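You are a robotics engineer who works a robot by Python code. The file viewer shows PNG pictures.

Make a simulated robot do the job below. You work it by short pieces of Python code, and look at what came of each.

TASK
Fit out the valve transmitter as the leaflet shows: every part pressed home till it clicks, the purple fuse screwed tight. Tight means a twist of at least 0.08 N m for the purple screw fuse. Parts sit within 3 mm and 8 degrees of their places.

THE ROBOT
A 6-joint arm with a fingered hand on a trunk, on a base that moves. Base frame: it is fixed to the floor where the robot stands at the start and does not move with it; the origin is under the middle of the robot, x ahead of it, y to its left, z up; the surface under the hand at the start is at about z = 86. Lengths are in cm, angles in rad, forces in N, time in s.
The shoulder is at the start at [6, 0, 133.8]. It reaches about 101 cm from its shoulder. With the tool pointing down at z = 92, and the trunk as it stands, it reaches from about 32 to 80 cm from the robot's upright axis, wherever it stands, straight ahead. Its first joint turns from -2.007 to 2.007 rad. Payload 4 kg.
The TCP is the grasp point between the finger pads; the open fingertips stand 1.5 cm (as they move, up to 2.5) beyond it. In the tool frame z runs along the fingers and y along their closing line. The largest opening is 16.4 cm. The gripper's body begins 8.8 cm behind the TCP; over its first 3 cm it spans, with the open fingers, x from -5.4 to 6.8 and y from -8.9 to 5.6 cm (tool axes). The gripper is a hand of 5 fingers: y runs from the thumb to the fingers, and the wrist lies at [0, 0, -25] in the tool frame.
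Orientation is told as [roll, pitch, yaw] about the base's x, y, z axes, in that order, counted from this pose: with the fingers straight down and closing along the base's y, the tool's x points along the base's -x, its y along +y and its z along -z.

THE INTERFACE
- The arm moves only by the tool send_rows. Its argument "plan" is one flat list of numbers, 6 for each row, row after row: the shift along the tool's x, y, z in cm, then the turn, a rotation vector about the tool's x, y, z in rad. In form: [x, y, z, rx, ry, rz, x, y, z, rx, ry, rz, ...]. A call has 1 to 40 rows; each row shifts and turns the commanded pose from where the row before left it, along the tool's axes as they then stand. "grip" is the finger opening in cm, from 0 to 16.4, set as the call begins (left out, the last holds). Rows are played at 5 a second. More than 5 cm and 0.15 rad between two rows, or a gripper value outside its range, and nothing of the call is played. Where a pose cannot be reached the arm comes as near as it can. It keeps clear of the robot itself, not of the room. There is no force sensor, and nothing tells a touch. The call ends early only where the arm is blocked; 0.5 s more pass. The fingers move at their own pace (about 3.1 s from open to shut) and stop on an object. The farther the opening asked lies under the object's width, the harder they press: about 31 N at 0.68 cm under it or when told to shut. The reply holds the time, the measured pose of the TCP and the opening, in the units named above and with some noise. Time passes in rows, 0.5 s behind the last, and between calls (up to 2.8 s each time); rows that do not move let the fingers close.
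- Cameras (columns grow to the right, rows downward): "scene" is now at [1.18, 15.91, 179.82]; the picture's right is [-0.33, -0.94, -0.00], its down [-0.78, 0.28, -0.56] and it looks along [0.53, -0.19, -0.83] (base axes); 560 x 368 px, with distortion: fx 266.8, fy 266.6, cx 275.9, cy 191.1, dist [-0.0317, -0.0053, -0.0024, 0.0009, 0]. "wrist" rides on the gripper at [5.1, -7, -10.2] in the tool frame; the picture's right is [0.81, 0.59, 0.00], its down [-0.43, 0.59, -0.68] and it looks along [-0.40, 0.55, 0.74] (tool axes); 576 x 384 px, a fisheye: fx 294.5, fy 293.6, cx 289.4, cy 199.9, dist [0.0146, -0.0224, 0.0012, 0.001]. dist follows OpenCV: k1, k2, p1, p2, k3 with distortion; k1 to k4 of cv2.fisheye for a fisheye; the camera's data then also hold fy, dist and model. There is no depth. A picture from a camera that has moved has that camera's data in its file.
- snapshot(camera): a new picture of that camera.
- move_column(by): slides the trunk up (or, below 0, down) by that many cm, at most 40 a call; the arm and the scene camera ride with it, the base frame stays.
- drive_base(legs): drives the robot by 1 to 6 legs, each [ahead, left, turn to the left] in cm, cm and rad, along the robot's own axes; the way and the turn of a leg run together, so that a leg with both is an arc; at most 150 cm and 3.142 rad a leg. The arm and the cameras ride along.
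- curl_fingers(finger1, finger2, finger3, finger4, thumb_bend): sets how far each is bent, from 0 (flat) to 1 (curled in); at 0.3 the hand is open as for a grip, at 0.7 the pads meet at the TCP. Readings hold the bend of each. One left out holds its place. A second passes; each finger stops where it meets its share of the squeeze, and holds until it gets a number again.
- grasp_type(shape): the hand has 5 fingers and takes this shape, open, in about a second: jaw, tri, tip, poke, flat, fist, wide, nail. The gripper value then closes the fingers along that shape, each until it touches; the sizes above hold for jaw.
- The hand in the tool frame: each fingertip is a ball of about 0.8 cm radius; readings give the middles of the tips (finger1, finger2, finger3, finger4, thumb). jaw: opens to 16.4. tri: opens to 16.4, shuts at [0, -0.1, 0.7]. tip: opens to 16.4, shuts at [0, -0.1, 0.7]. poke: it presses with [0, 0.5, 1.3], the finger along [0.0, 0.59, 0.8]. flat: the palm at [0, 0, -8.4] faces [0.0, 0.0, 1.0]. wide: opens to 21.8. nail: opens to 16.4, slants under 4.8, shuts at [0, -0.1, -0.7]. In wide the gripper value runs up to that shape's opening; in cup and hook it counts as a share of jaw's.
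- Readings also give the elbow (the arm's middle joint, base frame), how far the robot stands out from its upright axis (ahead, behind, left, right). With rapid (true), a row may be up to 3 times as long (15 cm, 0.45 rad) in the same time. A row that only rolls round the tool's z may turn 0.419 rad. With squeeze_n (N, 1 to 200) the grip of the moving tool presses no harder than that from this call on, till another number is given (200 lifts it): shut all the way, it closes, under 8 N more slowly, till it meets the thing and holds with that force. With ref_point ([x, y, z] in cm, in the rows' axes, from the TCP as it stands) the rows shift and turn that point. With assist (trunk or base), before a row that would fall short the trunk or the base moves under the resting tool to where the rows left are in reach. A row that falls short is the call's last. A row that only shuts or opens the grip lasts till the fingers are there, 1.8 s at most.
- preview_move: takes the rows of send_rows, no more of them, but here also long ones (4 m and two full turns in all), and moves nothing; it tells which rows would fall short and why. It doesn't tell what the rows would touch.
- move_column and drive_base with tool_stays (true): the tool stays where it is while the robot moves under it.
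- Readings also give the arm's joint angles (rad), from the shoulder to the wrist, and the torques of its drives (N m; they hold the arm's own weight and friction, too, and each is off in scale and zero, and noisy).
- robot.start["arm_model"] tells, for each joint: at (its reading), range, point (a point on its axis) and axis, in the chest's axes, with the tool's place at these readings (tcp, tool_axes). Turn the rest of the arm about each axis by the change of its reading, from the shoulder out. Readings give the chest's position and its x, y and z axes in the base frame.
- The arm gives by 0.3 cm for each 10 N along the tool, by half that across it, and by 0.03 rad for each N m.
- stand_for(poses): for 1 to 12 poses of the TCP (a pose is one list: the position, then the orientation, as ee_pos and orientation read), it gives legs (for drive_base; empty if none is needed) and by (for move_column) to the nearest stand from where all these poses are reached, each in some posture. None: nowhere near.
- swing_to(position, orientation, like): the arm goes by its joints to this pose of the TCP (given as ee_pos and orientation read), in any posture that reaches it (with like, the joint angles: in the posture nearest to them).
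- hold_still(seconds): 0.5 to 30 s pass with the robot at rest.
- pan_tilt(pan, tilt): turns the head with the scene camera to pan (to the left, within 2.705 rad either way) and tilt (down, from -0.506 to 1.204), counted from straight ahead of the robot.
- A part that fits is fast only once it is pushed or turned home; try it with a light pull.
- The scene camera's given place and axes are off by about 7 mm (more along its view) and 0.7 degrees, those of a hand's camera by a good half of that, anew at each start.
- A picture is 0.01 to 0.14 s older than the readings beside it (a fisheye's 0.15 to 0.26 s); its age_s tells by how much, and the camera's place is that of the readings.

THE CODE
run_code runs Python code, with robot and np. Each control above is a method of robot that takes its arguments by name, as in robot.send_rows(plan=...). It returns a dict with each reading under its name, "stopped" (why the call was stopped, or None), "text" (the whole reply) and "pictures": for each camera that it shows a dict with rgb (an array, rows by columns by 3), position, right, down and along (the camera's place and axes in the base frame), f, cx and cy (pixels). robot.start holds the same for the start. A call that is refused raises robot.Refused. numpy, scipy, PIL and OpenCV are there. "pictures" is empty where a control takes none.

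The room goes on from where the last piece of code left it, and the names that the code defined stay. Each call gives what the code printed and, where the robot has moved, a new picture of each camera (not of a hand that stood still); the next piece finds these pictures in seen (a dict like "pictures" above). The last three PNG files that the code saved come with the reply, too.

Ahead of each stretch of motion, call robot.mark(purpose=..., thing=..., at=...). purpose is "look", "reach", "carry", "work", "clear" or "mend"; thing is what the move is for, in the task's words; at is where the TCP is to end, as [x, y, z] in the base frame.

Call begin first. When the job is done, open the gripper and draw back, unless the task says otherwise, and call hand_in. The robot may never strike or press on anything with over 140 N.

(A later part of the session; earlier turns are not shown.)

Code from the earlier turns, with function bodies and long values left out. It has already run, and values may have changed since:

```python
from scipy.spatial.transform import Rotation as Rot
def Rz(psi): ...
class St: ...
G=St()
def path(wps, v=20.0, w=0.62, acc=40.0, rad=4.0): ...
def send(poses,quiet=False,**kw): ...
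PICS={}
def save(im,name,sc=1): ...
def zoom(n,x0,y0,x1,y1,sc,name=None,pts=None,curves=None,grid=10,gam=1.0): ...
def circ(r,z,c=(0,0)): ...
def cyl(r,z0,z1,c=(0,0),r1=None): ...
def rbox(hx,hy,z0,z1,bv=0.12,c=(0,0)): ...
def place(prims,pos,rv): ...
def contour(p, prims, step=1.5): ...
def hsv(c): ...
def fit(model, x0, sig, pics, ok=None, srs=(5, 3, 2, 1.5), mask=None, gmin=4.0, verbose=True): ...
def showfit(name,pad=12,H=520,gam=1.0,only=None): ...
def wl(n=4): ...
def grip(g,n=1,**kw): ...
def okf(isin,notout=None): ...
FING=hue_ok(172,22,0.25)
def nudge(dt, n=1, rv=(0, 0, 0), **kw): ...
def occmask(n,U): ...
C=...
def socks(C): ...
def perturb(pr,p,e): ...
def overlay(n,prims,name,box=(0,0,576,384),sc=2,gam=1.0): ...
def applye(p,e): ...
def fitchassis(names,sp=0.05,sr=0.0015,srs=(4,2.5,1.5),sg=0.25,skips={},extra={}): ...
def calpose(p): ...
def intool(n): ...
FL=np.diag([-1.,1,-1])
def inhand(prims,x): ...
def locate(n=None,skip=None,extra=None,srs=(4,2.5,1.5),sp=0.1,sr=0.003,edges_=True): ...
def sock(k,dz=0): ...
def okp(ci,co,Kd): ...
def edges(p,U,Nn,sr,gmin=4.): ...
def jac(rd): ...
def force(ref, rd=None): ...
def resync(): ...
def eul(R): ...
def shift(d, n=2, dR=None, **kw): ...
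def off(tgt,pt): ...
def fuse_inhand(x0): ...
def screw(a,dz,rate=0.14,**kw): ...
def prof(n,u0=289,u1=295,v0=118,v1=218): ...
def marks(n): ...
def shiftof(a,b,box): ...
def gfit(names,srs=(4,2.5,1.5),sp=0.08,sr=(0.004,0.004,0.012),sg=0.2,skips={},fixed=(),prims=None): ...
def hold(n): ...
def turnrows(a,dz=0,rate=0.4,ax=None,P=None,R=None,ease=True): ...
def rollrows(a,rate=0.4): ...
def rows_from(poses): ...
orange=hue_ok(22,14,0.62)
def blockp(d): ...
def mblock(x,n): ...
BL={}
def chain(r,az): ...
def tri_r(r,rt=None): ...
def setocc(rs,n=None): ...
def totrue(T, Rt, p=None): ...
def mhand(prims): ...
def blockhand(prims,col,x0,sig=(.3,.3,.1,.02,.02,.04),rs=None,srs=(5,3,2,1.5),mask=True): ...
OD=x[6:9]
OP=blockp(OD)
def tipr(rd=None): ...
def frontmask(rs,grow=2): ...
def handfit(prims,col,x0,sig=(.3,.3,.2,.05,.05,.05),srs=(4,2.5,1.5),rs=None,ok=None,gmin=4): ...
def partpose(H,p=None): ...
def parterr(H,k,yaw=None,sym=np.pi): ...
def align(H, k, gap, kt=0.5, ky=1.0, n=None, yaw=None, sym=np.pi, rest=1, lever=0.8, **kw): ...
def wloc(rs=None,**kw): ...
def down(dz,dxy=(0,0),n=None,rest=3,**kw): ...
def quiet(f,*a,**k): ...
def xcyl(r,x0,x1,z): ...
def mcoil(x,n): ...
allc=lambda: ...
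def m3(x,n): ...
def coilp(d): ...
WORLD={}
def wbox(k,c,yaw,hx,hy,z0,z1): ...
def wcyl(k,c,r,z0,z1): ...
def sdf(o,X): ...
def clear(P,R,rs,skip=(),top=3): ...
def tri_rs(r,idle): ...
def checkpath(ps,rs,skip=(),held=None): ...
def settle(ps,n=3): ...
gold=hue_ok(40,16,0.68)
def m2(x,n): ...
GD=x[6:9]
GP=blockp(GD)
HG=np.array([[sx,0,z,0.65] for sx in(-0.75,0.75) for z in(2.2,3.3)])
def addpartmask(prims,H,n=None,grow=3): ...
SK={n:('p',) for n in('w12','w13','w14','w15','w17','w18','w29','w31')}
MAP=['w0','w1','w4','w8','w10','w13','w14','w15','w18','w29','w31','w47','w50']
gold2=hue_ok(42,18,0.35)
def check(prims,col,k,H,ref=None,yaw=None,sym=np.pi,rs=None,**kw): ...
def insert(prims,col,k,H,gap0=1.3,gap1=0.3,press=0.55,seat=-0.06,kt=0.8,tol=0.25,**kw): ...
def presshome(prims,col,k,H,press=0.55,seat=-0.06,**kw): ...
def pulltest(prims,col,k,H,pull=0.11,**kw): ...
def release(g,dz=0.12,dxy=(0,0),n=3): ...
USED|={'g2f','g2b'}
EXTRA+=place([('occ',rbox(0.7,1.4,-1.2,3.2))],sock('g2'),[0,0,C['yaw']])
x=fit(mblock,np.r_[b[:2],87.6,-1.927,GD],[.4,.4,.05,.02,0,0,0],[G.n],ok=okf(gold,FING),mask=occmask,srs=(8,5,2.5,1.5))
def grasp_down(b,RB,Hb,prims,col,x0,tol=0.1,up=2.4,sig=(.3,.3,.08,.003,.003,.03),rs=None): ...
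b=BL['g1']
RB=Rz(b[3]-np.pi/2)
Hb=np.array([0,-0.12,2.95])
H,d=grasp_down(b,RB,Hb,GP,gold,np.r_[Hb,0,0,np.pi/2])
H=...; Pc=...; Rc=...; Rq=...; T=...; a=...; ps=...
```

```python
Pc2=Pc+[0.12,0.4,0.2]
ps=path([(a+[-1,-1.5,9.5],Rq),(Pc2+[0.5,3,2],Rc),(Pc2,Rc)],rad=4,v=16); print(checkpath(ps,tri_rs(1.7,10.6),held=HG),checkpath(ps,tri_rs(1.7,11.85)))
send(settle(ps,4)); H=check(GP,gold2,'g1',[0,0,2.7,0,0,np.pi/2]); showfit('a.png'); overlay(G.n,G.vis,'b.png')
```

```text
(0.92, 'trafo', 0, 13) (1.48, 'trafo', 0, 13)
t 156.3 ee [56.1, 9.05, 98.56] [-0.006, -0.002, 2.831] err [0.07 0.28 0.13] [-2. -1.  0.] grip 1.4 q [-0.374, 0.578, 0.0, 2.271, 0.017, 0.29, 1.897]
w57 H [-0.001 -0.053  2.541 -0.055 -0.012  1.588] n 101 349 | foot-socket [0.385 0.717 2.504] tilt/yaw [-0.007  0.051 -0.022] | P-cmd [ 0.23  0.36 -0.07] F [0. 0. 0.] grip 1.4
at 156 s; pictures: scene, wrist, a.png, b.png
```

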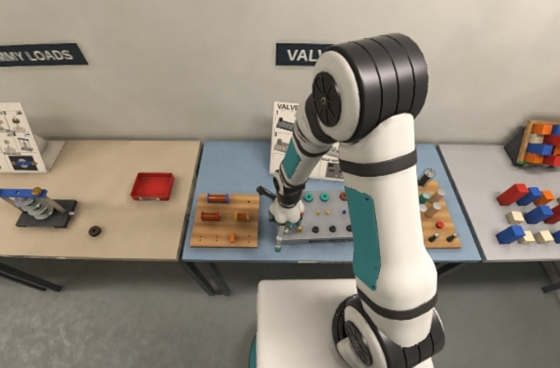

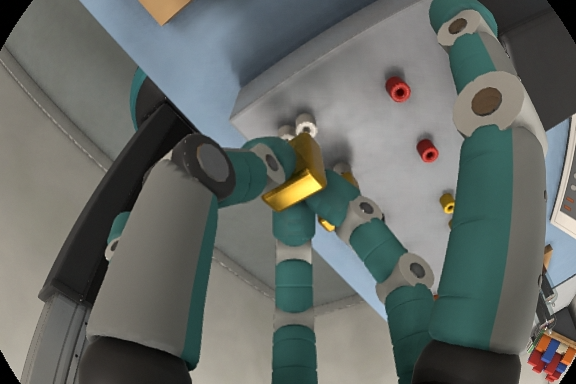

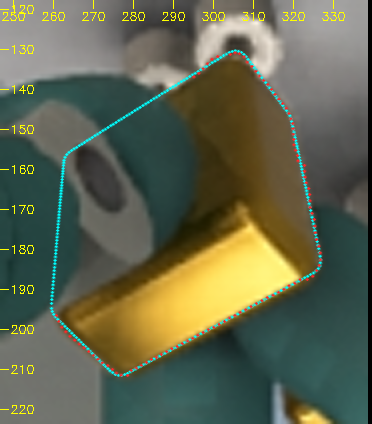

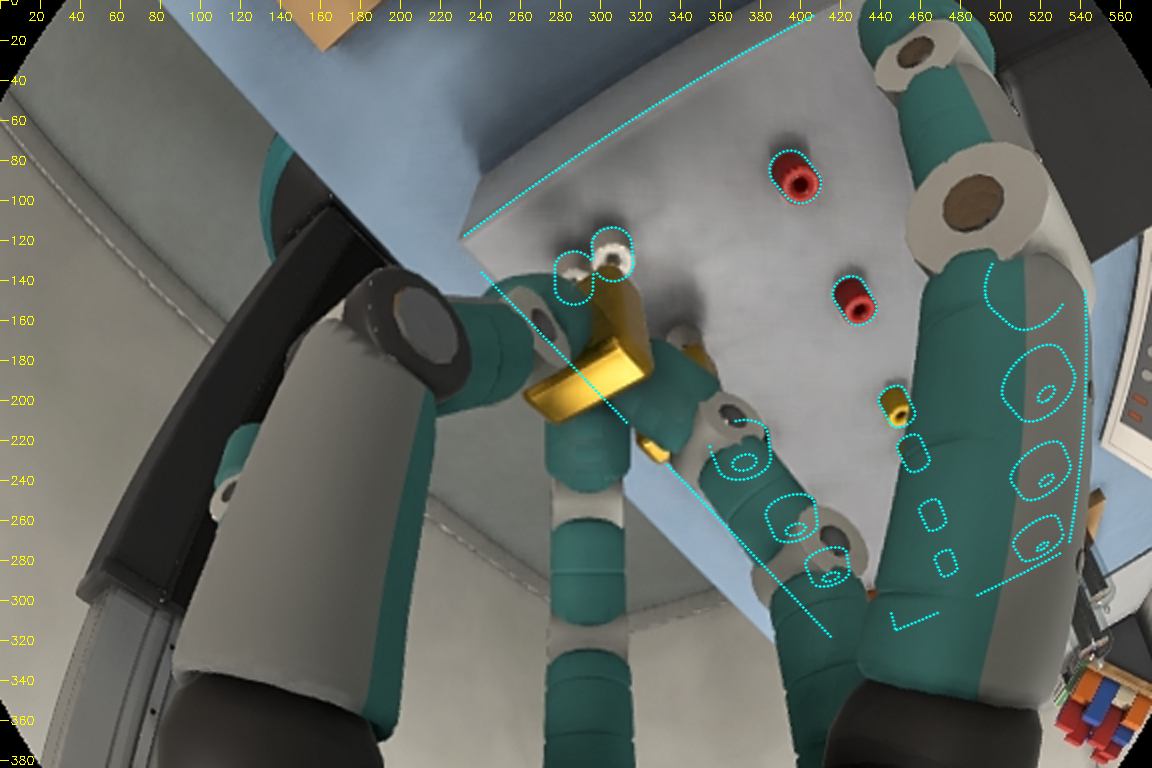

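```python
SK['w57']=('p','o1f','o1b','g2f','g2b'); SK['w51']=('p','o1f','o1b'); MAP+=['w51','w57']
# small sockets: their holes are the best marks, so add them to the model
C['is_']=0.27
def chassis_prims(C,skip=(),edges_=True):
    pr=[]
    for k,(x,y,r_,h,ri) in socks(C).items():
        if k in skip: continue
        pr.append(('hull',cyl(r_,0,h,(x,y),r_-(C['tp'] if r_>1 else C['tp']*0.15))[::2]))
        if ri>0.33 or k[0] in 'go': pr.append(('ring',circ(ri,h-(0.0 if ri>0.33 else 0.06),(x,y))[::2]))
    if edges_:
        a,b=C['L']/2,C['D']/2; t=np.linspace(0.03,.97,20)[:,None]
        for p0,p1 in(((-a,-b),(a,-b)),((a,-b),(a,b)),((a,b),(-13,b)),((-a,3),(-a,-b))): pr.append(('line',np.c_[np.array(p0)*(1-t)+np.array(p1)*t,np.zeros(20)]))
    pr.append(('occ',rbox(3.15,2.75,0,6.25,0.1,(-16.7,6.6))))
    return place(pr,[C['cx'],C['cy'],C['cz']],[0,0,C['yaw']])
# finer masks near the held block for these two
for n in('w50','w51','w57'):
    m=PICS[n]['occ']; m[150:172,330:352]=False if n!='w57' else m[150:172,330:352]
PICS['w57']['occ'][105:131,290:322]=False
gfit(MAP,srs=(2.5,1.5,1.2),skips=SK,sg=0.1)
print(parterr(H,'g1'))
a_=overlay('w57',chassis_prims(C,USED),None,(260,100,340,160),10); b_=overlay('w50',chassis_prims(C,USED),None,(260,90,360,180),7)
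save(a_,'a.png'); save(b_,'b.png')
```

```text
w0 [-0.05  0.1  -0.03] [ 1.5  2.8 -1.8] 622 med 0.23 [ 25.891 -40.131 113.758]
w1 [ 0.01  0.02 -0.02] [ 2.7  1.6 -1.2] 703 med 0.24 [ 23.314 -36.874 113.748]
w4 [-0.01 -0.07  0.04] [-0.3  3.3  4.9] 223 med 0.18 [ 66.142  30.201 101.447]
w8 [ 0.1  -0.1   0.04] [ 1.5  5.  -1.3] 731 med 0.23 [ 51.113 -27.554 101.842]
w10 [0.02 0.05 0.18] [ 0.6  4.3 -1.2] 699 med 0.19 [ 51.241 -27.448  95.76 ]
w13 [-0.08 -0.16  0.06] [ 2.1  2.4 25.7] 964 med 0.22 [ 51.219 -27.378  94.9  ]
w14 [0.06 0.12 0.1 ] [ 7.8  7.3 17.8] 661 med 0.22 [ 51.332 -27.417  94.861]
w15 [ 0.19  0.04 -0.13] [ 7.9  2.  22.7] 859 med 0.27 [ 51.2   -27.431  94.775]
w18 [-0.08  0.05 -0.07] [-1.   5.  -8.9] 714 med 0.20 [ 51.191 -27.541  94.575]
w29 [-0.2  -0.14  0.06] [ 0.2  0.9 -1.3] 929 med 0.18 [ 46.695 -19.849  98.136]
w31 [-0.1  -0.05  0.02] [-1.7 -0.4  0.1] 925 med 0.19 [ 46.624 -20.061  96.258]
w47 [ 0.05  0.06 -0.07] [-0.8  0.4 -0.4] 931 med 0.18 [ 46.731 -20.147  94.822]
w50 [ 0.03  0.03 -0.1 ] [ 1.7 -2.1 -0.3] 902 med 0.23 [54.741  4.548 98.335]
w51 [ 0.01 -0.   -0.04] [ 1.  -1.5  0.7] 845 med 0.23 [54.517  4.314 97.268]
w57 [ 0.08  0.06 -0.07] [ 2.5 -0.9 -4.1] 360 med 0.16 [56.199  9.107 98.429]
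{'cx': 56.824, 'cy': -10.778, 'cz': 92.121, 'yaw': -1.88, 'L': 41.968, 'D': 19.869, 'yF': -6.789, 'yM': -0.255, 'yB': 6.691, 'xt1': -8.589, 'xt2': -2.373, 'xbr': 5.449, 'xwh': 14.503, 'xr': -14.575, 'xy': -4.074, 'xb': 7.453, 'xp': 17.508, 'xg1': -18.049, 'xg2': -13.602, 'xk1': -7.564, 'xk2': -1.392, 'xk3': 4.856, 'xo1': 12.012, 'xo2': 17.04, 'dr': 2.596, 'dy': 1.802, 'db': 3.429, 'dg': 0.711, 'do': 1.109, 'rt': 1.876, 'rbr': 1.859, 'rwh': 1.881, 'rp': 1.275, 'rk': 1.256, 'rs': 0.605, 'hB': 1.159, 'hp': 1.1, 'hk': 1.179, 'hs': 1.199, 'ip': 0.429, 'ik': 0.506, 'iB': 0.493, 'is_': 0.233, 'tp': 0.175}
(array([0.372, 0.693, 2.568]), array([-0.006,  0.049, -0.022]))
at 156 s; pictures: a.png, b.png
```

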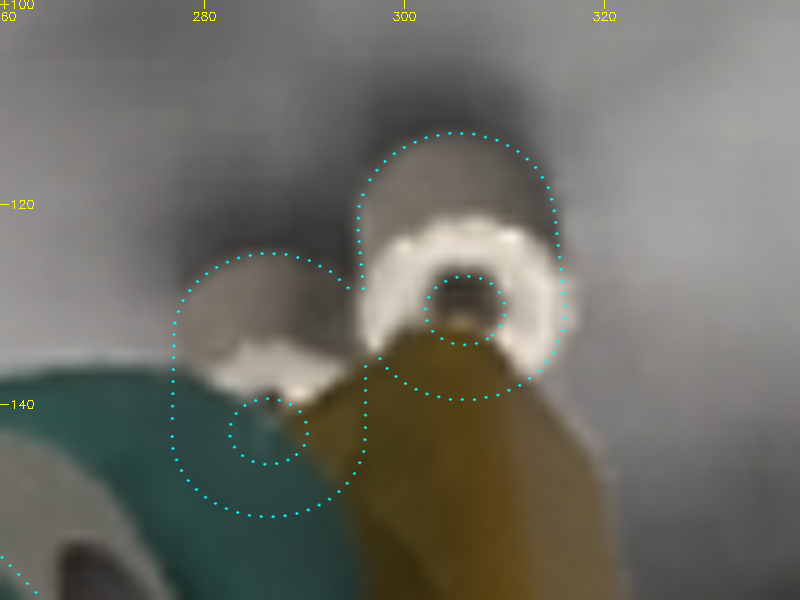

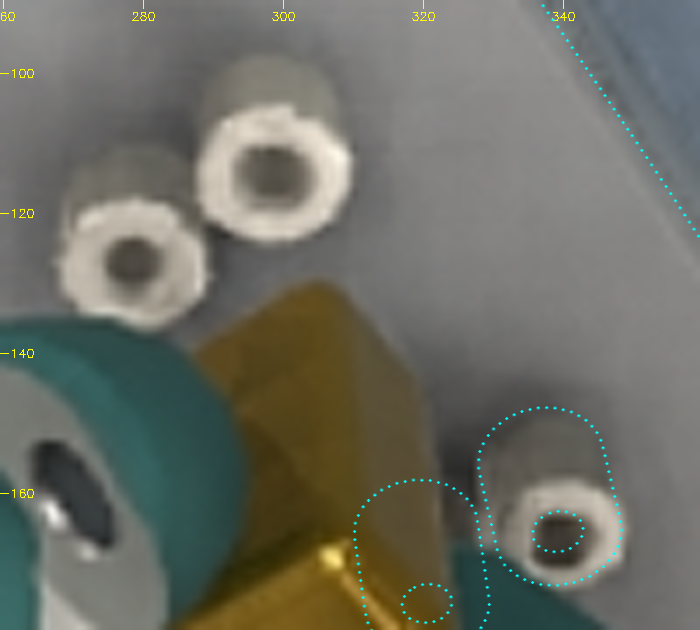

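```python
H,ok=insert(GP,gold2,'g1',H); print(clear(PICS[G.n]['P'],PICS[G.n]['R'],np.maximum(tipr(),1.7)))
if ok:
    robot.mark(purpose='work',thing='gold block',at=sock('g1',2.6).tolist())
    f0=G.free.copy(); H=presshome(GP,gold2,'g1',H); print(f0,G.free)
zoom(G.n,230,100,350,225,7,'a.png',gam=0.7)
```

```text
w58 H [ 0.041 -0.054  2.426 -0.087  0.016  1.584] n 101 387 | foot-socket [ 0.045 -0.138  1.395] tilt/yaw [-0.045  0.028  0.004] | P-cmd [ 0.19  0.23 -0.02] F [0. 0. 0.] grip 1.4
w59 H [ 0.078 -0.061  2.439 -0.072  0.028  1.587] n 101 366 | foot-socket [-0.001  0.023  0.261] tilt/yaw [-0.05  0.01  0.  ] | P-cmd [ 0.15  0.26 -0.05] F [-1.7  0.2  2.8] grip 1.39
[(0.42, 'G2', 1), (1.32, 'trafo', 0), (1.34, 'sg1f', 2)]
w60 H [ 0.005 -0.085  2.313 -0.105  0.006  1.587] n 103 367 | foot-socket [0.062 0.016 0.13 ] tilt/yaw [-0.046  0.043  0.001] | P-cmd [0.28 0.21 0.57] F [ -4.   -2.2 -12.5] grip 1.46
[ 0.194  0.231 -0.019] [ 0.153  0.263 -0.046]
at 161 s; pictures: scene, wrist, a.png
```

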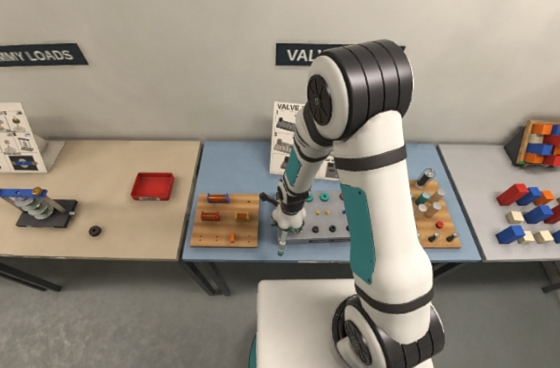

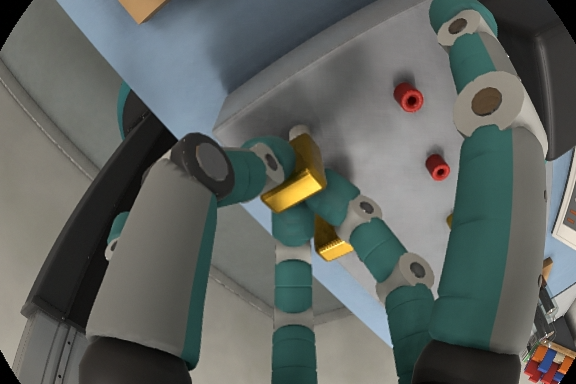

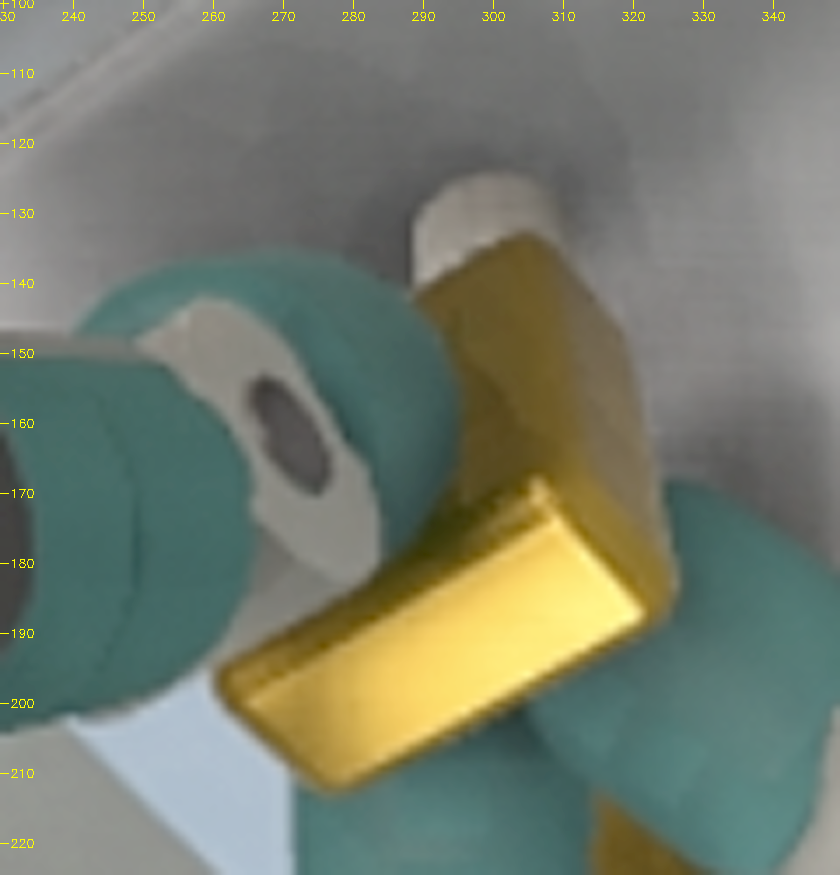

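```python
G.free[2]=-0.03
H=pulltest(GP,gold2,'g1',H,pull=0.11); zoom(G.n,230,100,350,225,7,'a.png',gam=0.7); showfit('b.png',H=700)
```

```text
w61 H [ 0.134 -0.115  2.355 -0.04   0.015  1.587] n 104 361 | foot-socket [0.023 0.068 0.293] tilt/yaw [-0.024 -0.011  0.001] | P-cmd [ 0.11  0.27 -0.02] F [-3.5 -1.9  2.5] grip 1.48
pull: give 0.01, part rose 0.16
at 162 s; pictures: scene, wrist, a.png, b.png
```

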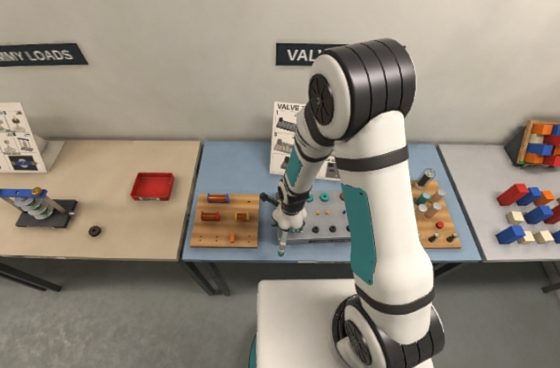

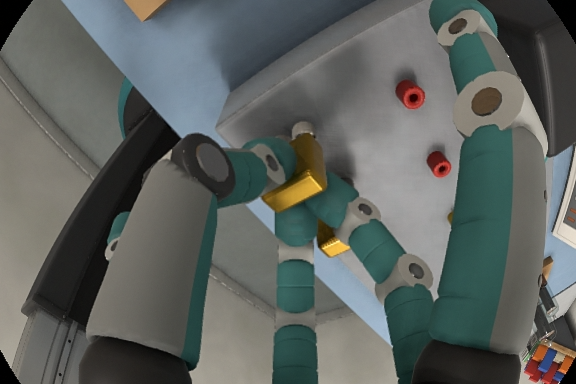

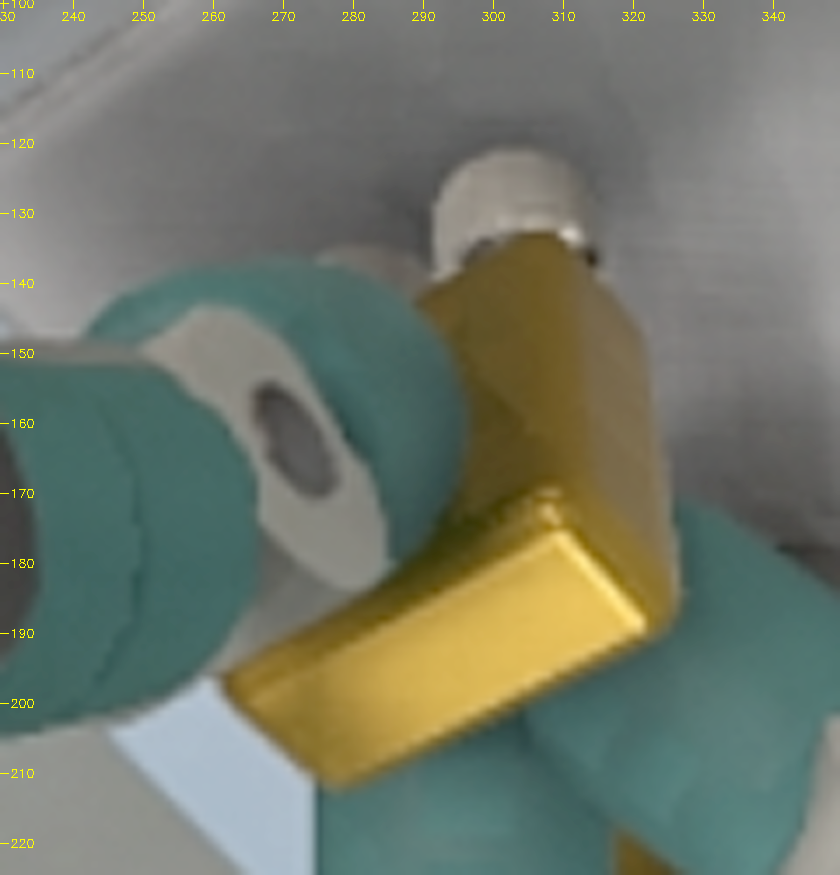

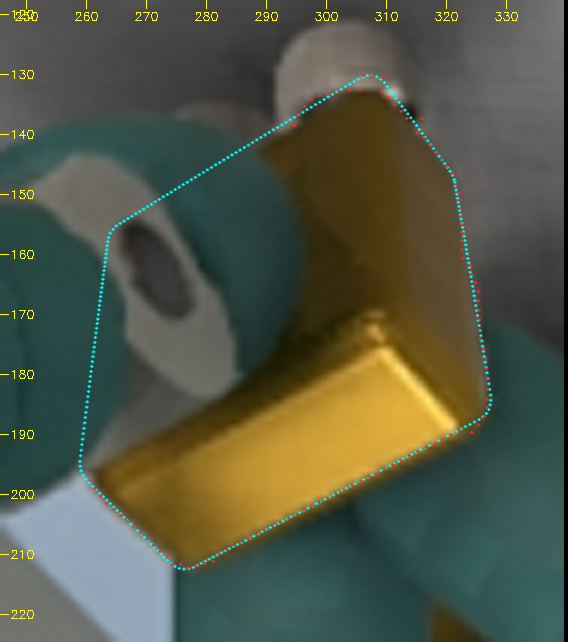

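```python
print([(n,PICS[n]['rd']['ee_pos'],PICS[n]['rd']['grip_width']) for n in('w48','w49','w55','w56')])
def blockp2(d): return [('hull',rbox(d[0],d[1],0,d[2],d[3]))]
qs=[]
for n in('w49','w56'):
    q=intool(n); q['occ']=frontmask(tipr(PICS[n]['rd'])); q['nm']=n; qs.append(q)
G.es=0.5
def okg(ci,co,Kd):
    h,s_,v=hsv(ci); return (np.abs(h-40)<18)&(s_>0.5)
x=fit(lambda x,q:inhand(blockp2(x[8:12]),np.r_[x[0:3],0,0,x[3]] if q['nm']=='w49' else np.r_[x[4:7],0,0,x[7]]),np.r_[.149,.182,2.947,1.564,.012,-.13,3.0,1.59,GD,0.22],[.3,.3,.08,.03]*2+[.05,.05,.08,.1],qs,ok=okg,mask=occmask,srs=(2.5,1.5,1.2)); showfit('a.png',H=700)
GD=x[8:12]; GP=blockp2(GD)
def tiltp(x): return Rot.from_rotvec([x[3],x[4],0]).as_matrix()@Rot.from_rotvec([0,0,x[5]]).as_matrix()
def inhand(prims,x): return place(prims,x[:3],tiltp(x)@FL)
def partpose(H,p=None):
    p=p or PICS[G.n]; return p['P']+p['R']@H[:3], p['R']@tiltp(H)@FL
nn=G.n
for n,k in(('w50','g2'),('w52','g2'),('w53','g2'),('w54','g2'),('w57','g1'),('w58','g1'),('w59','g1'),('w60','g1'),('w61','g1')):
    G.n=n; h=quiet(handfit,GP,gold2,[0,-0.05,2.6,0,0,1.57],rs=tipr(PICS[n]['rd']),ok=okg if 0 else None); e,w=parterr(h,k); print(n,h.round(3),e.round(3),w.round(3),eul(PICS[n]['R']).round(3))
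showfit('b.png',H=700); H=h
```

```text
[('w48', [63.4, 33.21, 95.19], 2.98), ('w49', [63.62, 32.59, 90.49], 2.98), ('w55', [65.57, 38.58, 95.37], 2.75), ('w56', [65.19, 38.12, 90.54], 2.75)]
fit [ 0.168  0.149  2.855  1.558 -0.012 -0.078  3.085  1.573  0.686  1.378  3.152  0.251] sd [0.022 0.035 0.057 0.008 0.024 0.033 0.058 0.008 0.013 0.011 0.028 0.034] n [125, 110] rms 0.26
w50 [ 0.051 -0.052  2.616 -0.024 -0.009  1.559] [0.193 0.287 2.398] [ 0.026 -0.019  0.003] [ 0.007 -0.001 -0.317]
w52 [ 0.062 -0.123  2.587 -0.017 -0.009  1.548] [0.023 0.023 0.264] [0.001 0.007 0.02 ] [-0.018  0.016 -0.312]
w53 [ 0.041 -0.114  2.531 -0.023 -0.012  1.547] [0.039 0.012 0.043] [0.006 0.    0.02 ] [-0.018  0.014 -0.312]
w54 [ 0.005 -0.091  2.622 -0.036 -0.022  1.542] [0.037 0.021 0.041] [ 0.016 -0.011  0.026] [-0.017  0.016 -0.312]
w57 [ 0.032 -0.119  2.424 -0.024 -0.041  1.591] [0.423 0.745 2.686] [-0.004  0.047 -0.024] [-0.006 -0.002  2.828]
w58 [ 0.053 -0.08   2.368 -0.062 -0.041  1.583] [ 0.061 -0.118  1.454] [-0.043  0.022  0.005] [-0.014  0.032  2.851]
w59 [ 0.092 -0.098  2.369 -0.059 -0.025  1.587] [0.02  0.054 0.332] [-0.047  0.006  0.   ] [-0.013  0.033  2.85 ]
w60 [ 0.012 -0.106  2.259 -0.067 -0.06   1.585] [0.073 0.034 0.185] [-0.044  0.038  0.003] [-0.014  0.036  2.85 ]
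w61 [ 0.135 -0.116  2.322 -0.031 -0.01   1.582] [0.023 0.069 0.326] [-0.022 -0.019  0.006] [-0.015  0.035  2.85 ]
at 162 s; pictures: a.png, b.png
```

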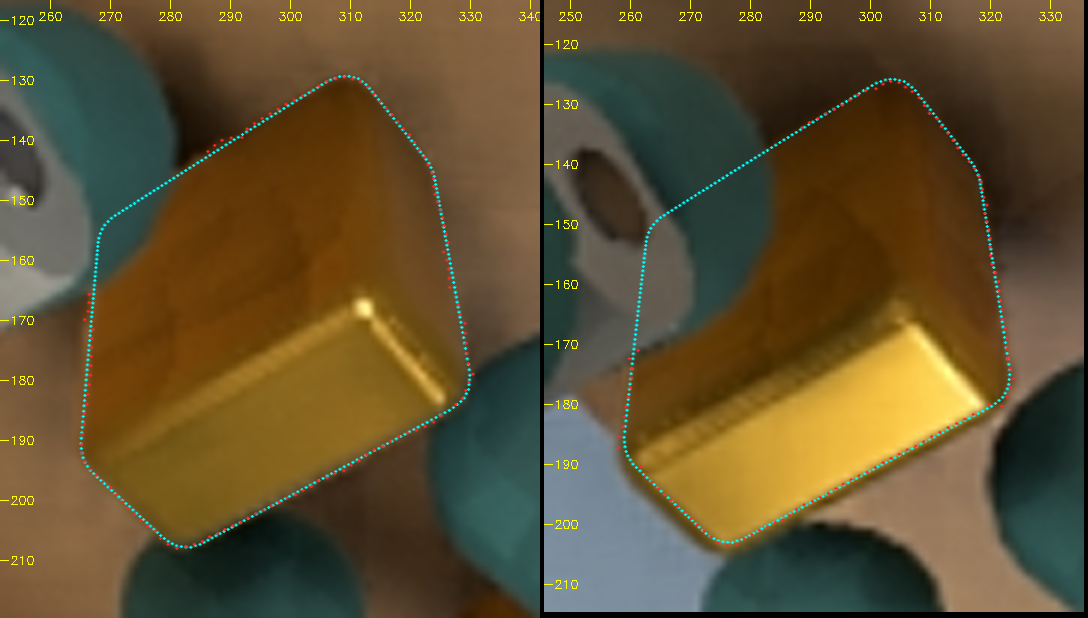

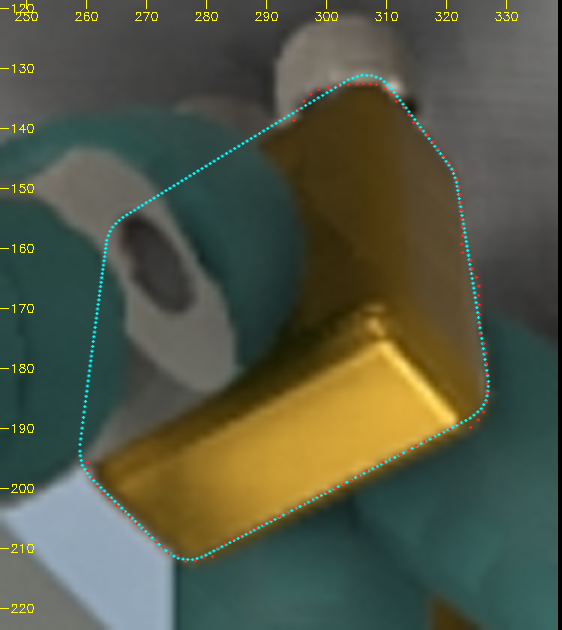

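```python
def blockp3(d):
    a,b=d[0]-d[4],d[1]-d[4]
    return [('hull',rbox(d[0],d[1],0,d[2],d[3])),('ring',np.array([[a,b,d[2]],[-a,b,d[2]],[-a,-b,d[2]],[a,-b,d[2]]]))]
def okg3(ci,co,Kd):
    h,s_,v=hsv(ci); h2,s2,v2=hsv(co); gi=(np.abs(h-42)<20)&(s_>0.3); go_=(np.abs(h2-42)<20)&(s2>0.6)
    return np.where(Kd=='hull',gi&~go_&(v<0.62),gi&(v>v2+0.15))
G.es=0.45
x=fit(lambda x,q:inhand(blockp3(x[8:13]),np.r_[x[0:3],0,0,x[3]] if q['nm']=='w49' else np.r_[x[4:7],0,0,x[7]]),np.r_[.149,.182,2.93,1.564,.012,-.13,2.97,1.58,0.68,1.38,3.2,0.22,0.22],[.3,.3,.05,.03]*2+[.05,.05,.08,.1,.1],qs,ok=okg3,mask=occmask,srs=(1.5,1.2,1.0)); showfit('a.png',H=700)
GD3=x[8:13]; GP3=blockp3(GD3)
for n,k in (('w57','g1'),('w58','g1'),('w59','g1'),('w60','g1'),('w61','g1')):
    G.n=n; h=quiet(handfit,GP3,gold2,[0,-0.05,2.58,-0.02,-0.01,1.58],rs=tipr(PICS[n]['rd']),ok=okg3,srs=(2.5,2,1.5,1.0)); e,w=parterr(h,k); print(n,h.round(3),e.round(3),w.round(3),len(G.fit[0][1]))
showfit('b.png',H=700); H=h; G.es=0.5
```

```text
fit [ 0.141  0.193  2.952  1.56   0.007 -0.117  2.947  1.564  0.664  1.383  3.202  0.221  0.211] sd [0.016 0.025 0.039 0.008 0.019 0.029 0.039 0.006 0.011 0.01  0.024 0.031 0.011] n [120, 140] rms 0.23
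w57 [-0.021  0.035  2.664  0.006 -0.01   1.556] [0.325 0.615 2.445] [0.015 0.008 0.01 ] 147
w58 [-0.01   0.088  2.64  -0.021 -0.009  1.554] [-0.038 -0.259  1.178] [-0.013 -0.019  0.035] 140
w59 [ 0.03   0.034  2.634 -0.01   0.005  1.561] [-0.067 -0.054  0.063] [-0.009 -0.037  0.027] 142
w60 [-0.054  0.042  2.532 -0.021 -0.03   1.56 ] [-0.022 -0.089 -0.092] [-0.009 -0.004  0.029] 154
w61 [ 0.045  0.145  2.613 -0.069  0.017  1.524] [-0.127 -0.154  0.029] [-0.067 -0.034  0.062] 96
at 162 s; pictures: a.png, b.png
```

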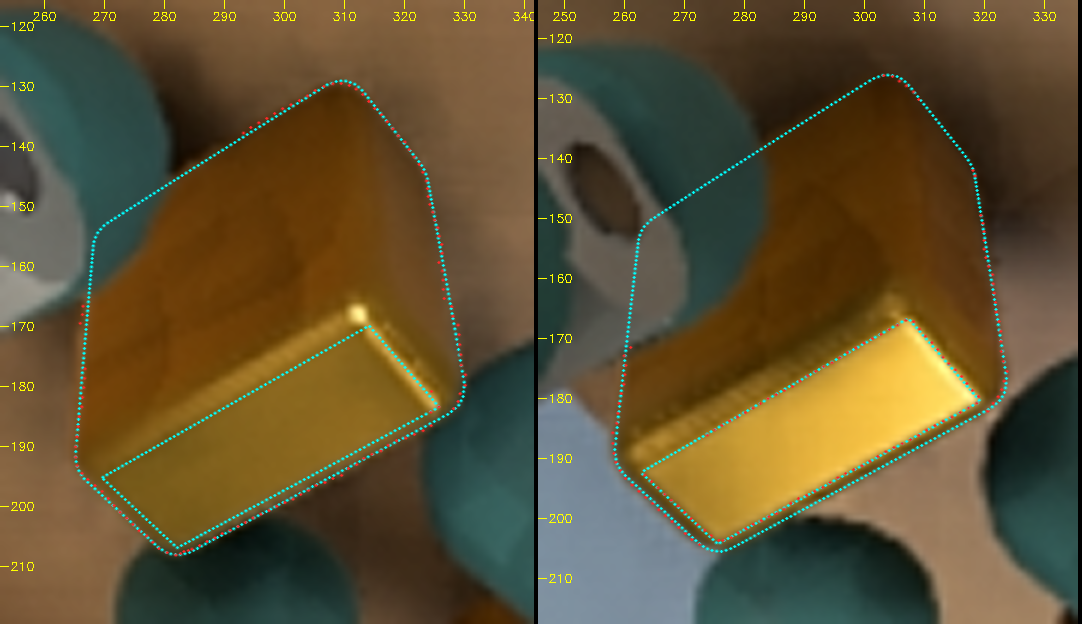

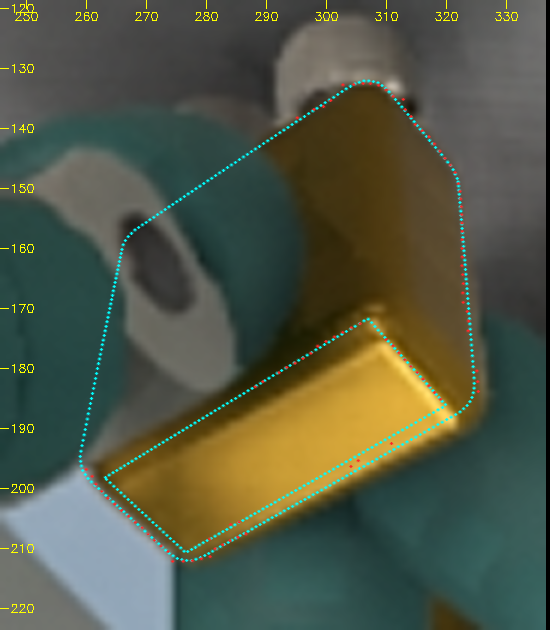

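```python
def multifit(prims,col,x0,tries=10,**kw):
    best=None; rng=np.random.default_rng(0)
    for t in range(tries):
        x1=np.array(x0,float)+(0 if t==0 else rng.normal(size=6)*[.06,.06,.08,.02,.02,.02])
        h=quiet(handfit,prims,col,x1,**kw); n,Tg=G.fit[0]; S,U,Nn,Kd=contour(n,G.model[0](h,n),0.3)
        d=np.min(np.linalg.norm(Tg[:,None]-U[None],axis=2),1) if len(Tg) else np.zeros(0); sc=np.exp(-(d/0.5)**2).sum()
        if best is None or sc>best[0]: best=(sc,h,G.fit,G.model)
    G.fit,G.model=best[2],best[3]; return best[1]
KW=dict(ok=okg3,srs=(2.5,2,1.5,1.0))
H=multifit(GP3,gold2,[0.04,0.03,2.55,0,0.02,1.56],**KW); print(H,parterr(H,'g1')); showfit('b.png',H=700)
```

```text
[ 0.062  0.09   2.572 -0.013  0.014  1.56 ] (array([-0.096, -0.106,  0.071]), array([-0.012, -0.047,  0.028]))
at 162 s; pictures: b.png
```

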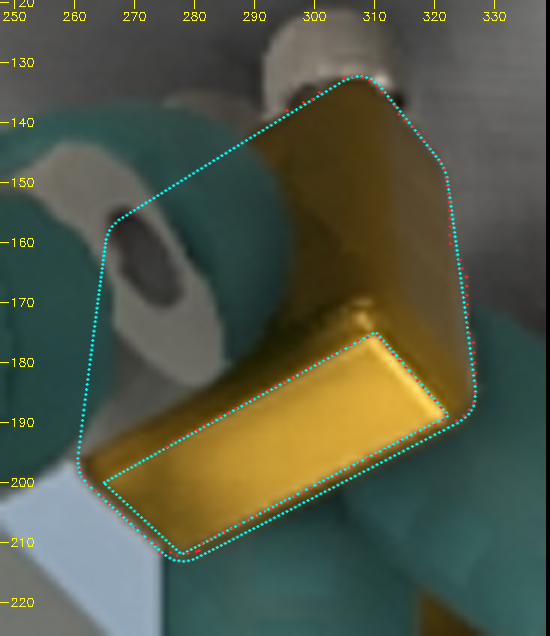

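```python
robot.mark(purpose='mend',thing='gold block',at=sock('g1',2.6).tolist())
TG=sock('g1')+[-0.03,-0.06,0]
e,w=parterr(H,TG); p=PICS[G.n]; dR=-w*0.9; d=-e*[1,1,0]-np.cross(dR,p['R']@H[:3]); a=G.P.copy(); Rq=G.R.copy()
ps=[(a+[0,0,0.4],Rq),(a+[0,0,0.9],Rq),(a+[0,0,1.2]+d*0.5,Rot.from_rotvec(dR*0.5).as_matrix()@Rq),(a+[0,0,1.2]+d,Rot.from_rotvec(dR).as_matrix()@Rq)]
send(settle(ps),quiet=True); G.ref=G.r
H=check(GP3,gold2,TG,H,**KW); G.free=G.defl.copy(); showfit('b.png',H=600)
if np.hypot(*G.e[:2])<0.2 and np.abs(parterr(H,TG)[1]).max()<0.03:
    down(G.e[2]-0.25,-G.e[:2]); H=check(GP3,gold2,TG,H,G.ref,**KW)
    if G.e[2]<0.5: H=presshome(GP3,gold2,TG,H,press=0.6,seat=-0.09,**KW); print(G.free)
zoom(G.n,230,100,350,225,7,'a.png',gam=0.7)
```

```text
w62 H [-0.033  0.151  2.578 -0.035 -0.015  1.566] n 142 371 | foot-socket [-0.001 -0.037  1.219] tilt/yaw [-0.014  0.027 -0.001] | P-cmd [ 0.21  0.26 -0.07] F [0. 0. 0.] grip 1.48
w63 H [-0.013  0.065  2.566 -0.013 -0.013  1.559] n 145 382 | foot-socket [ 0.014 -0.052  0.255] tilt/yaw [0.003 0.018 0.007] | P-cmd [ 0.17  0.14 -0.07] F [-0.4 -0.1  1.2] grip 1.48
w64 H [-0.015  0.072  2.506 -0.022 -0.009  1.562] n 145 392 | foot-socket [-0.003 -0.018 -0.104] tilt/yaw [-0.007  0.015  0.003] | P-cmd [0.16 0.18 0.45] F [ -1.7  -2.3 -11.6] grip 1.48
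[ 0.174  0.139 -0.075]
at 166 s; pictures: scene, wrist, b.png, a.png
```

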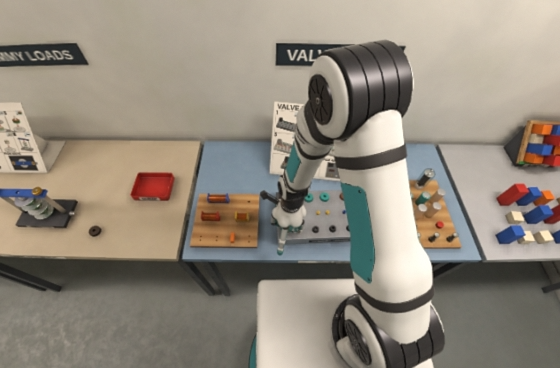

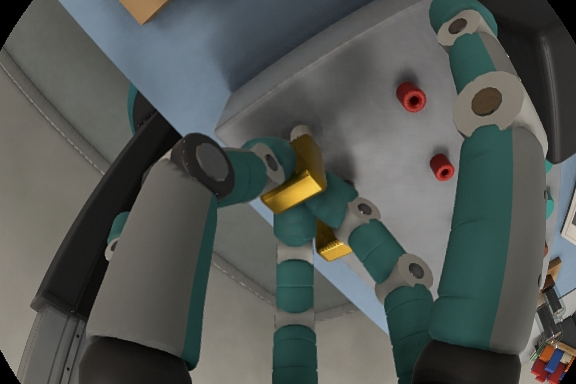

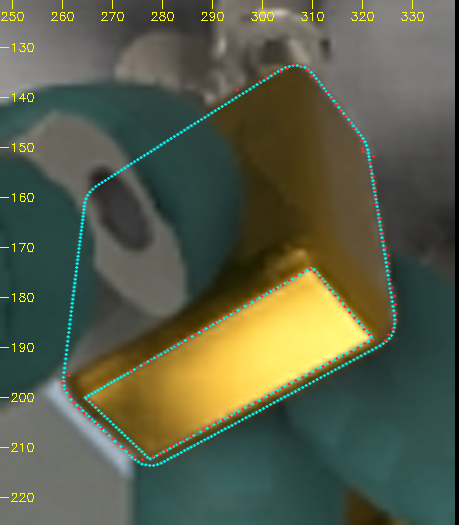

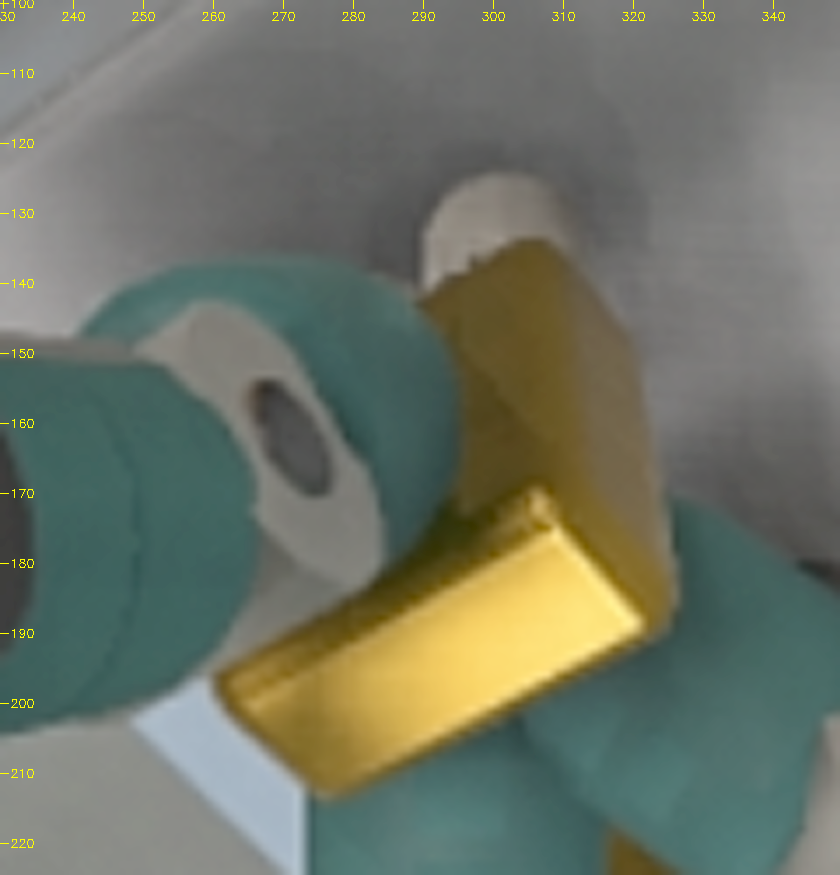

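```python
robot.mark(purpose='work',thing='gold block',at=sock('g1',2.6).tolist())
H=pulltest(GP3,gold2,TG,H,pull=0.10,**KW); zoom(G.n,230,100,350,225,7,'a.png',gam=0.7)
```

```text
w65 H [ 0.008  0.066  2.579 -0.024 -0.001  1.564] n 147 396 | foot-socket [ 0.007  0.    -0.083] tilt/yaw [-0.011  0.01   0.002] | P-cmd [ 0.15  0.2  -0.15] F [-0.4 -0.3  4.5] grip 1.43
pull: give -0.07, part rose 0.02
at 168 s; pictures: scene, wrist, a.png
```

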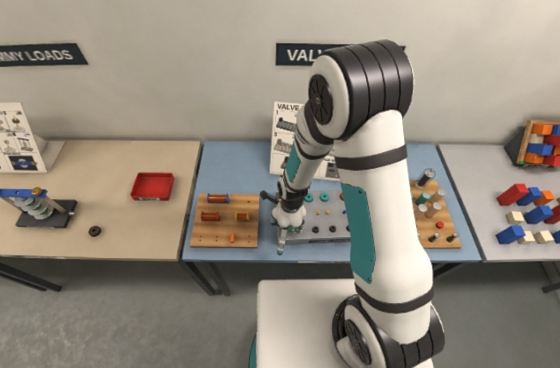

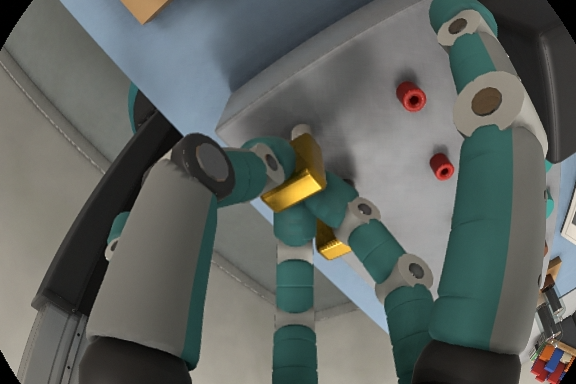

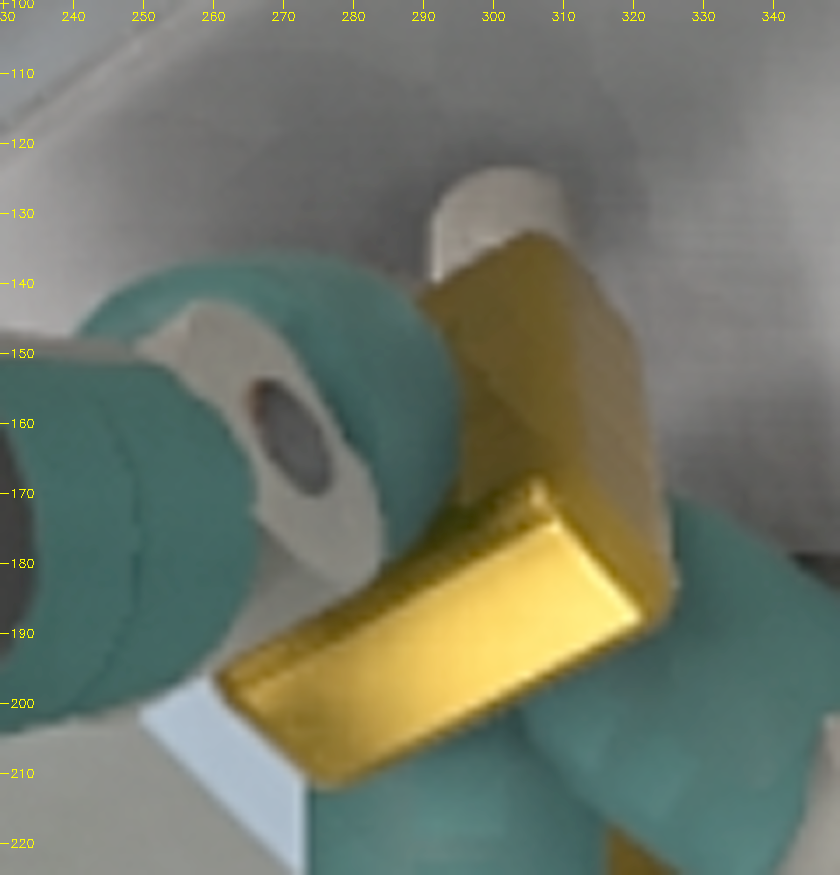

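```python
robot.mark(purpose='clear',thing='gold block',at=(G.P+[0,0,5]).tolist())
release(2.3,n=3); print(G.r['grip_width'],G.r['fingertips'])
USED|={'g1f','g1b'}; EXTRA+=place([('occ',rbox(0.7,1.4,-1.2,3.2))],sock('g1'),[0,0,C['yaw']]); wbox('G1',sock('g1'),C['yaw'],.66,1.38,93,96.45)
b=BL['o1']; RB=Rz(-0.356-np.pi); T=np.r_[b[:2],94.6]+[-0.2,-0.1,0]; a=G.P.copy()
send(path([(a+[0,0.05,3.0],G.R)],v=8,acc=25),quiet=True)
robot.mark(purpose='reach',thing='orange block',at=[b[0],b[1],89.4])
ps=path([(a+[0.8,3,4.2],G.R),(T+[0,-1,3.5],RB),(T,RB)],rad=4,v=16)
print(checkpath(ps,tri_rs(2.3,11.85)),checkpath(ps,tri_rs(2.3,10.6)))
send(settle(ps,4),grip=3.0)
p=wl(); setocc(tipr())
x=fit(mblock,np.r_[b[:2]+[-0.25,-0.1],87.6,-1.927,OD],[.4,.4,.05,.02,0,0,0],[G.n],ok=okf(orange,FING),mask=occmask,srs=(8,5,2.5,1.5)); showfit('a.png',pad=25); BL['o1']=x
```

```text
2.44 [[9.15, -2.86, 0.5], [0.85, 1.51, 0.51], [-0.79, 1.35, 0.35], [-9.04, -2.96, 0.4], [-0.03, -1.83, 0.53]]
(1.19, 'G1', 1, 0) (0.75, 'trafo', 0, 0)
t 172.8 ee [61.29, 27.22, 94.55] [0.003, 0.002, 2.791] err [ 0.01  0.02 -0.05] [-4. -1.  5.] grip 3.06 q [-0.768, 0.803, 0.0, 1.943, -0.009, 0.394, 2.354]
fit [61.23  27.11  87.591 -1.928  0.663  1.762  1.954] sd [0.017 0.017 0.047 0.008 0.    0.    0.   ] n [61] rms 0.22
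at 173 s; pictures: scene, wrist, a.png
```

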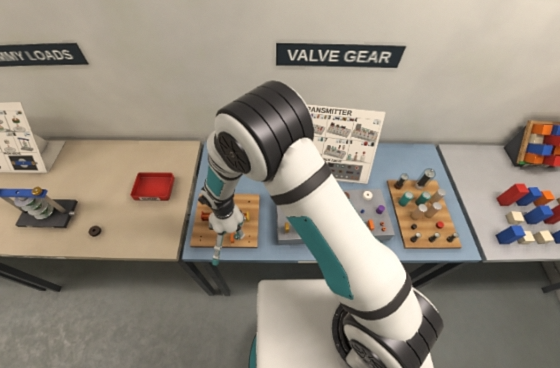

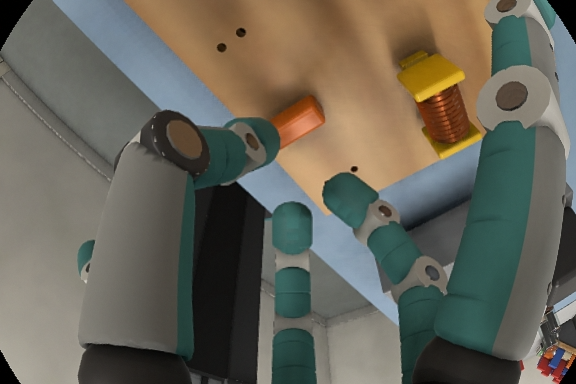

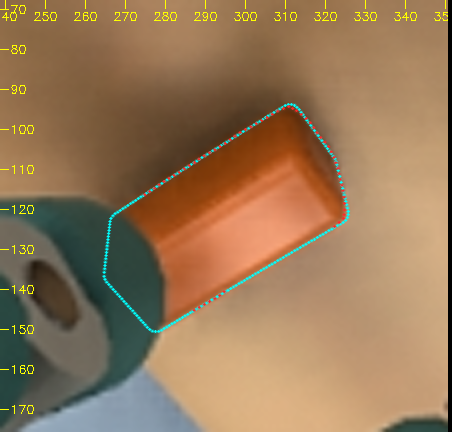

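```python
for r_ in(1.5,1.8,2.0): print(r_,[clear(np.r_[sock('o2')[:2],94.95],Rz(C['yaw']-np.pi/2),tri_rs(r_,i),('so2f','so2b'),2) for i in(9.5,11.85)])
b=BL['o1']; RB=Rz(b[3]-np.pi/2); Hb=np.array([0,-0.12,1.92])
print([clear(b[:3]-RB@Hb,RB,tri_rs(2.3,i),('to1',),2) for i in(9.5,11.85)])
H,d=grasp_down(b,RB,Hb,OP,orange,np.r_[Hb,0,0,np.pi/2]); showfit('a.png')
if np.abs(d).max()<0.45:
    if np.hypot(*d[:2])>0.12: nudge([d[0],d[1],0],1)
    grip(0.0,1); print(G.r['grip_width'],G.r['fingertips'])
    del WORLD['to1']
    robot.mark(purpose='carry',thing='orange block',at=sock('o2',1.7).tolist())
    a=G.P.copy(); Rq=G.R.copy(); HO=np.array([[sx,0,z,0.65] for sx in(-1.1,1.1) for z in(1.1,2.2)])
    RS=Rz(C['yaw']-np.pi/2); T=sock('o2',2.4)-RS@np.array([0,0,1.7]); Pc,Rc=totrue(T,RS)
    send(path([(a+[0,0,2.2],Rq)],v=6,acc=25),quiet=True)
    ps=path([(a+[-2,-2,13],Rq),([51,-8,102],Rc),(Pc+[0,1,3.5],Rc),(Pc,Rc)],rad=5,v=20); c=[checkpath(ps,tri_rs(1.7,i),held=HO) for i in(9.5,11.85)]; print(c)
    if min(c)[0]>0.6:
        send(settle(ps,4)); H=check(OP,orange,'o2',[0,0,1.7,0,0,np.pi/2]); showfit('a.png'); overlay(G.n,G.vis,'b.png')
```

```text
1.5 [[(0.51, 'O1', 4), (1.21, 'chassis', 4)], [(0.51, 'O1', 4), (1.21, 'chassis', 4)]]
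1.8 [[(0.33, 'O1', 4), (1.21, 'chassis', 4)], [(0.33, 'O1', 4), (1.21, 'chassis', 4)]]
2.0 [[(0.19, 'O1', 4), (1.21, 'chassis', 4)], [(0.19, 'O1', 4), (1.21, 'chassis', 4)]]
[[(2.19, 'coily', 0), (2.39, 'coilr', 0)], [(1.99, 'coilr', 0), (2.59, 'coilb', 0)]]
fit [-0.019 -0.213  1.79  -0.     0.     1.572] sd [0.017 0.021 0.029 0.003 0.003 0.008] n [80] rms 0.32
off [-0.02 -0.09 -0.13]
1.24 [[10.83, -3.47, -0.56], [0.6, 1.04, 0.56], [-0.62, 1.03, 0.62], [-10.82, -3.5, -0.81], [-0.08, -1.41, 0.55]]
[(1.35, 'so2b', 'part', 18), (1.35, 'so2b', 'part', 18)]
t 182.6 ee [45.17, -24.89, 97.71] [0.0, -0.009, 2.828] err [-0.06  0.02  0.23] [-4. -2.  5.] grip 1.26 q [0.531, 0.66, 0.0, 2.124, -0.012, 0.363, 1.026]
w68 H [-0.012 -0.086  1.686 -0.035  0.002  1.574] n 80 294 | foot-socket [-0.029  0.079  2.756] tilt/yaw [-0.033  0.018 -0.005] | P-cmd [-0.08 -0.05  0.28] F [0. 0. 0.] grip 1.26
at 183 s; pictures: scene, wrist, a.png, b.png
```

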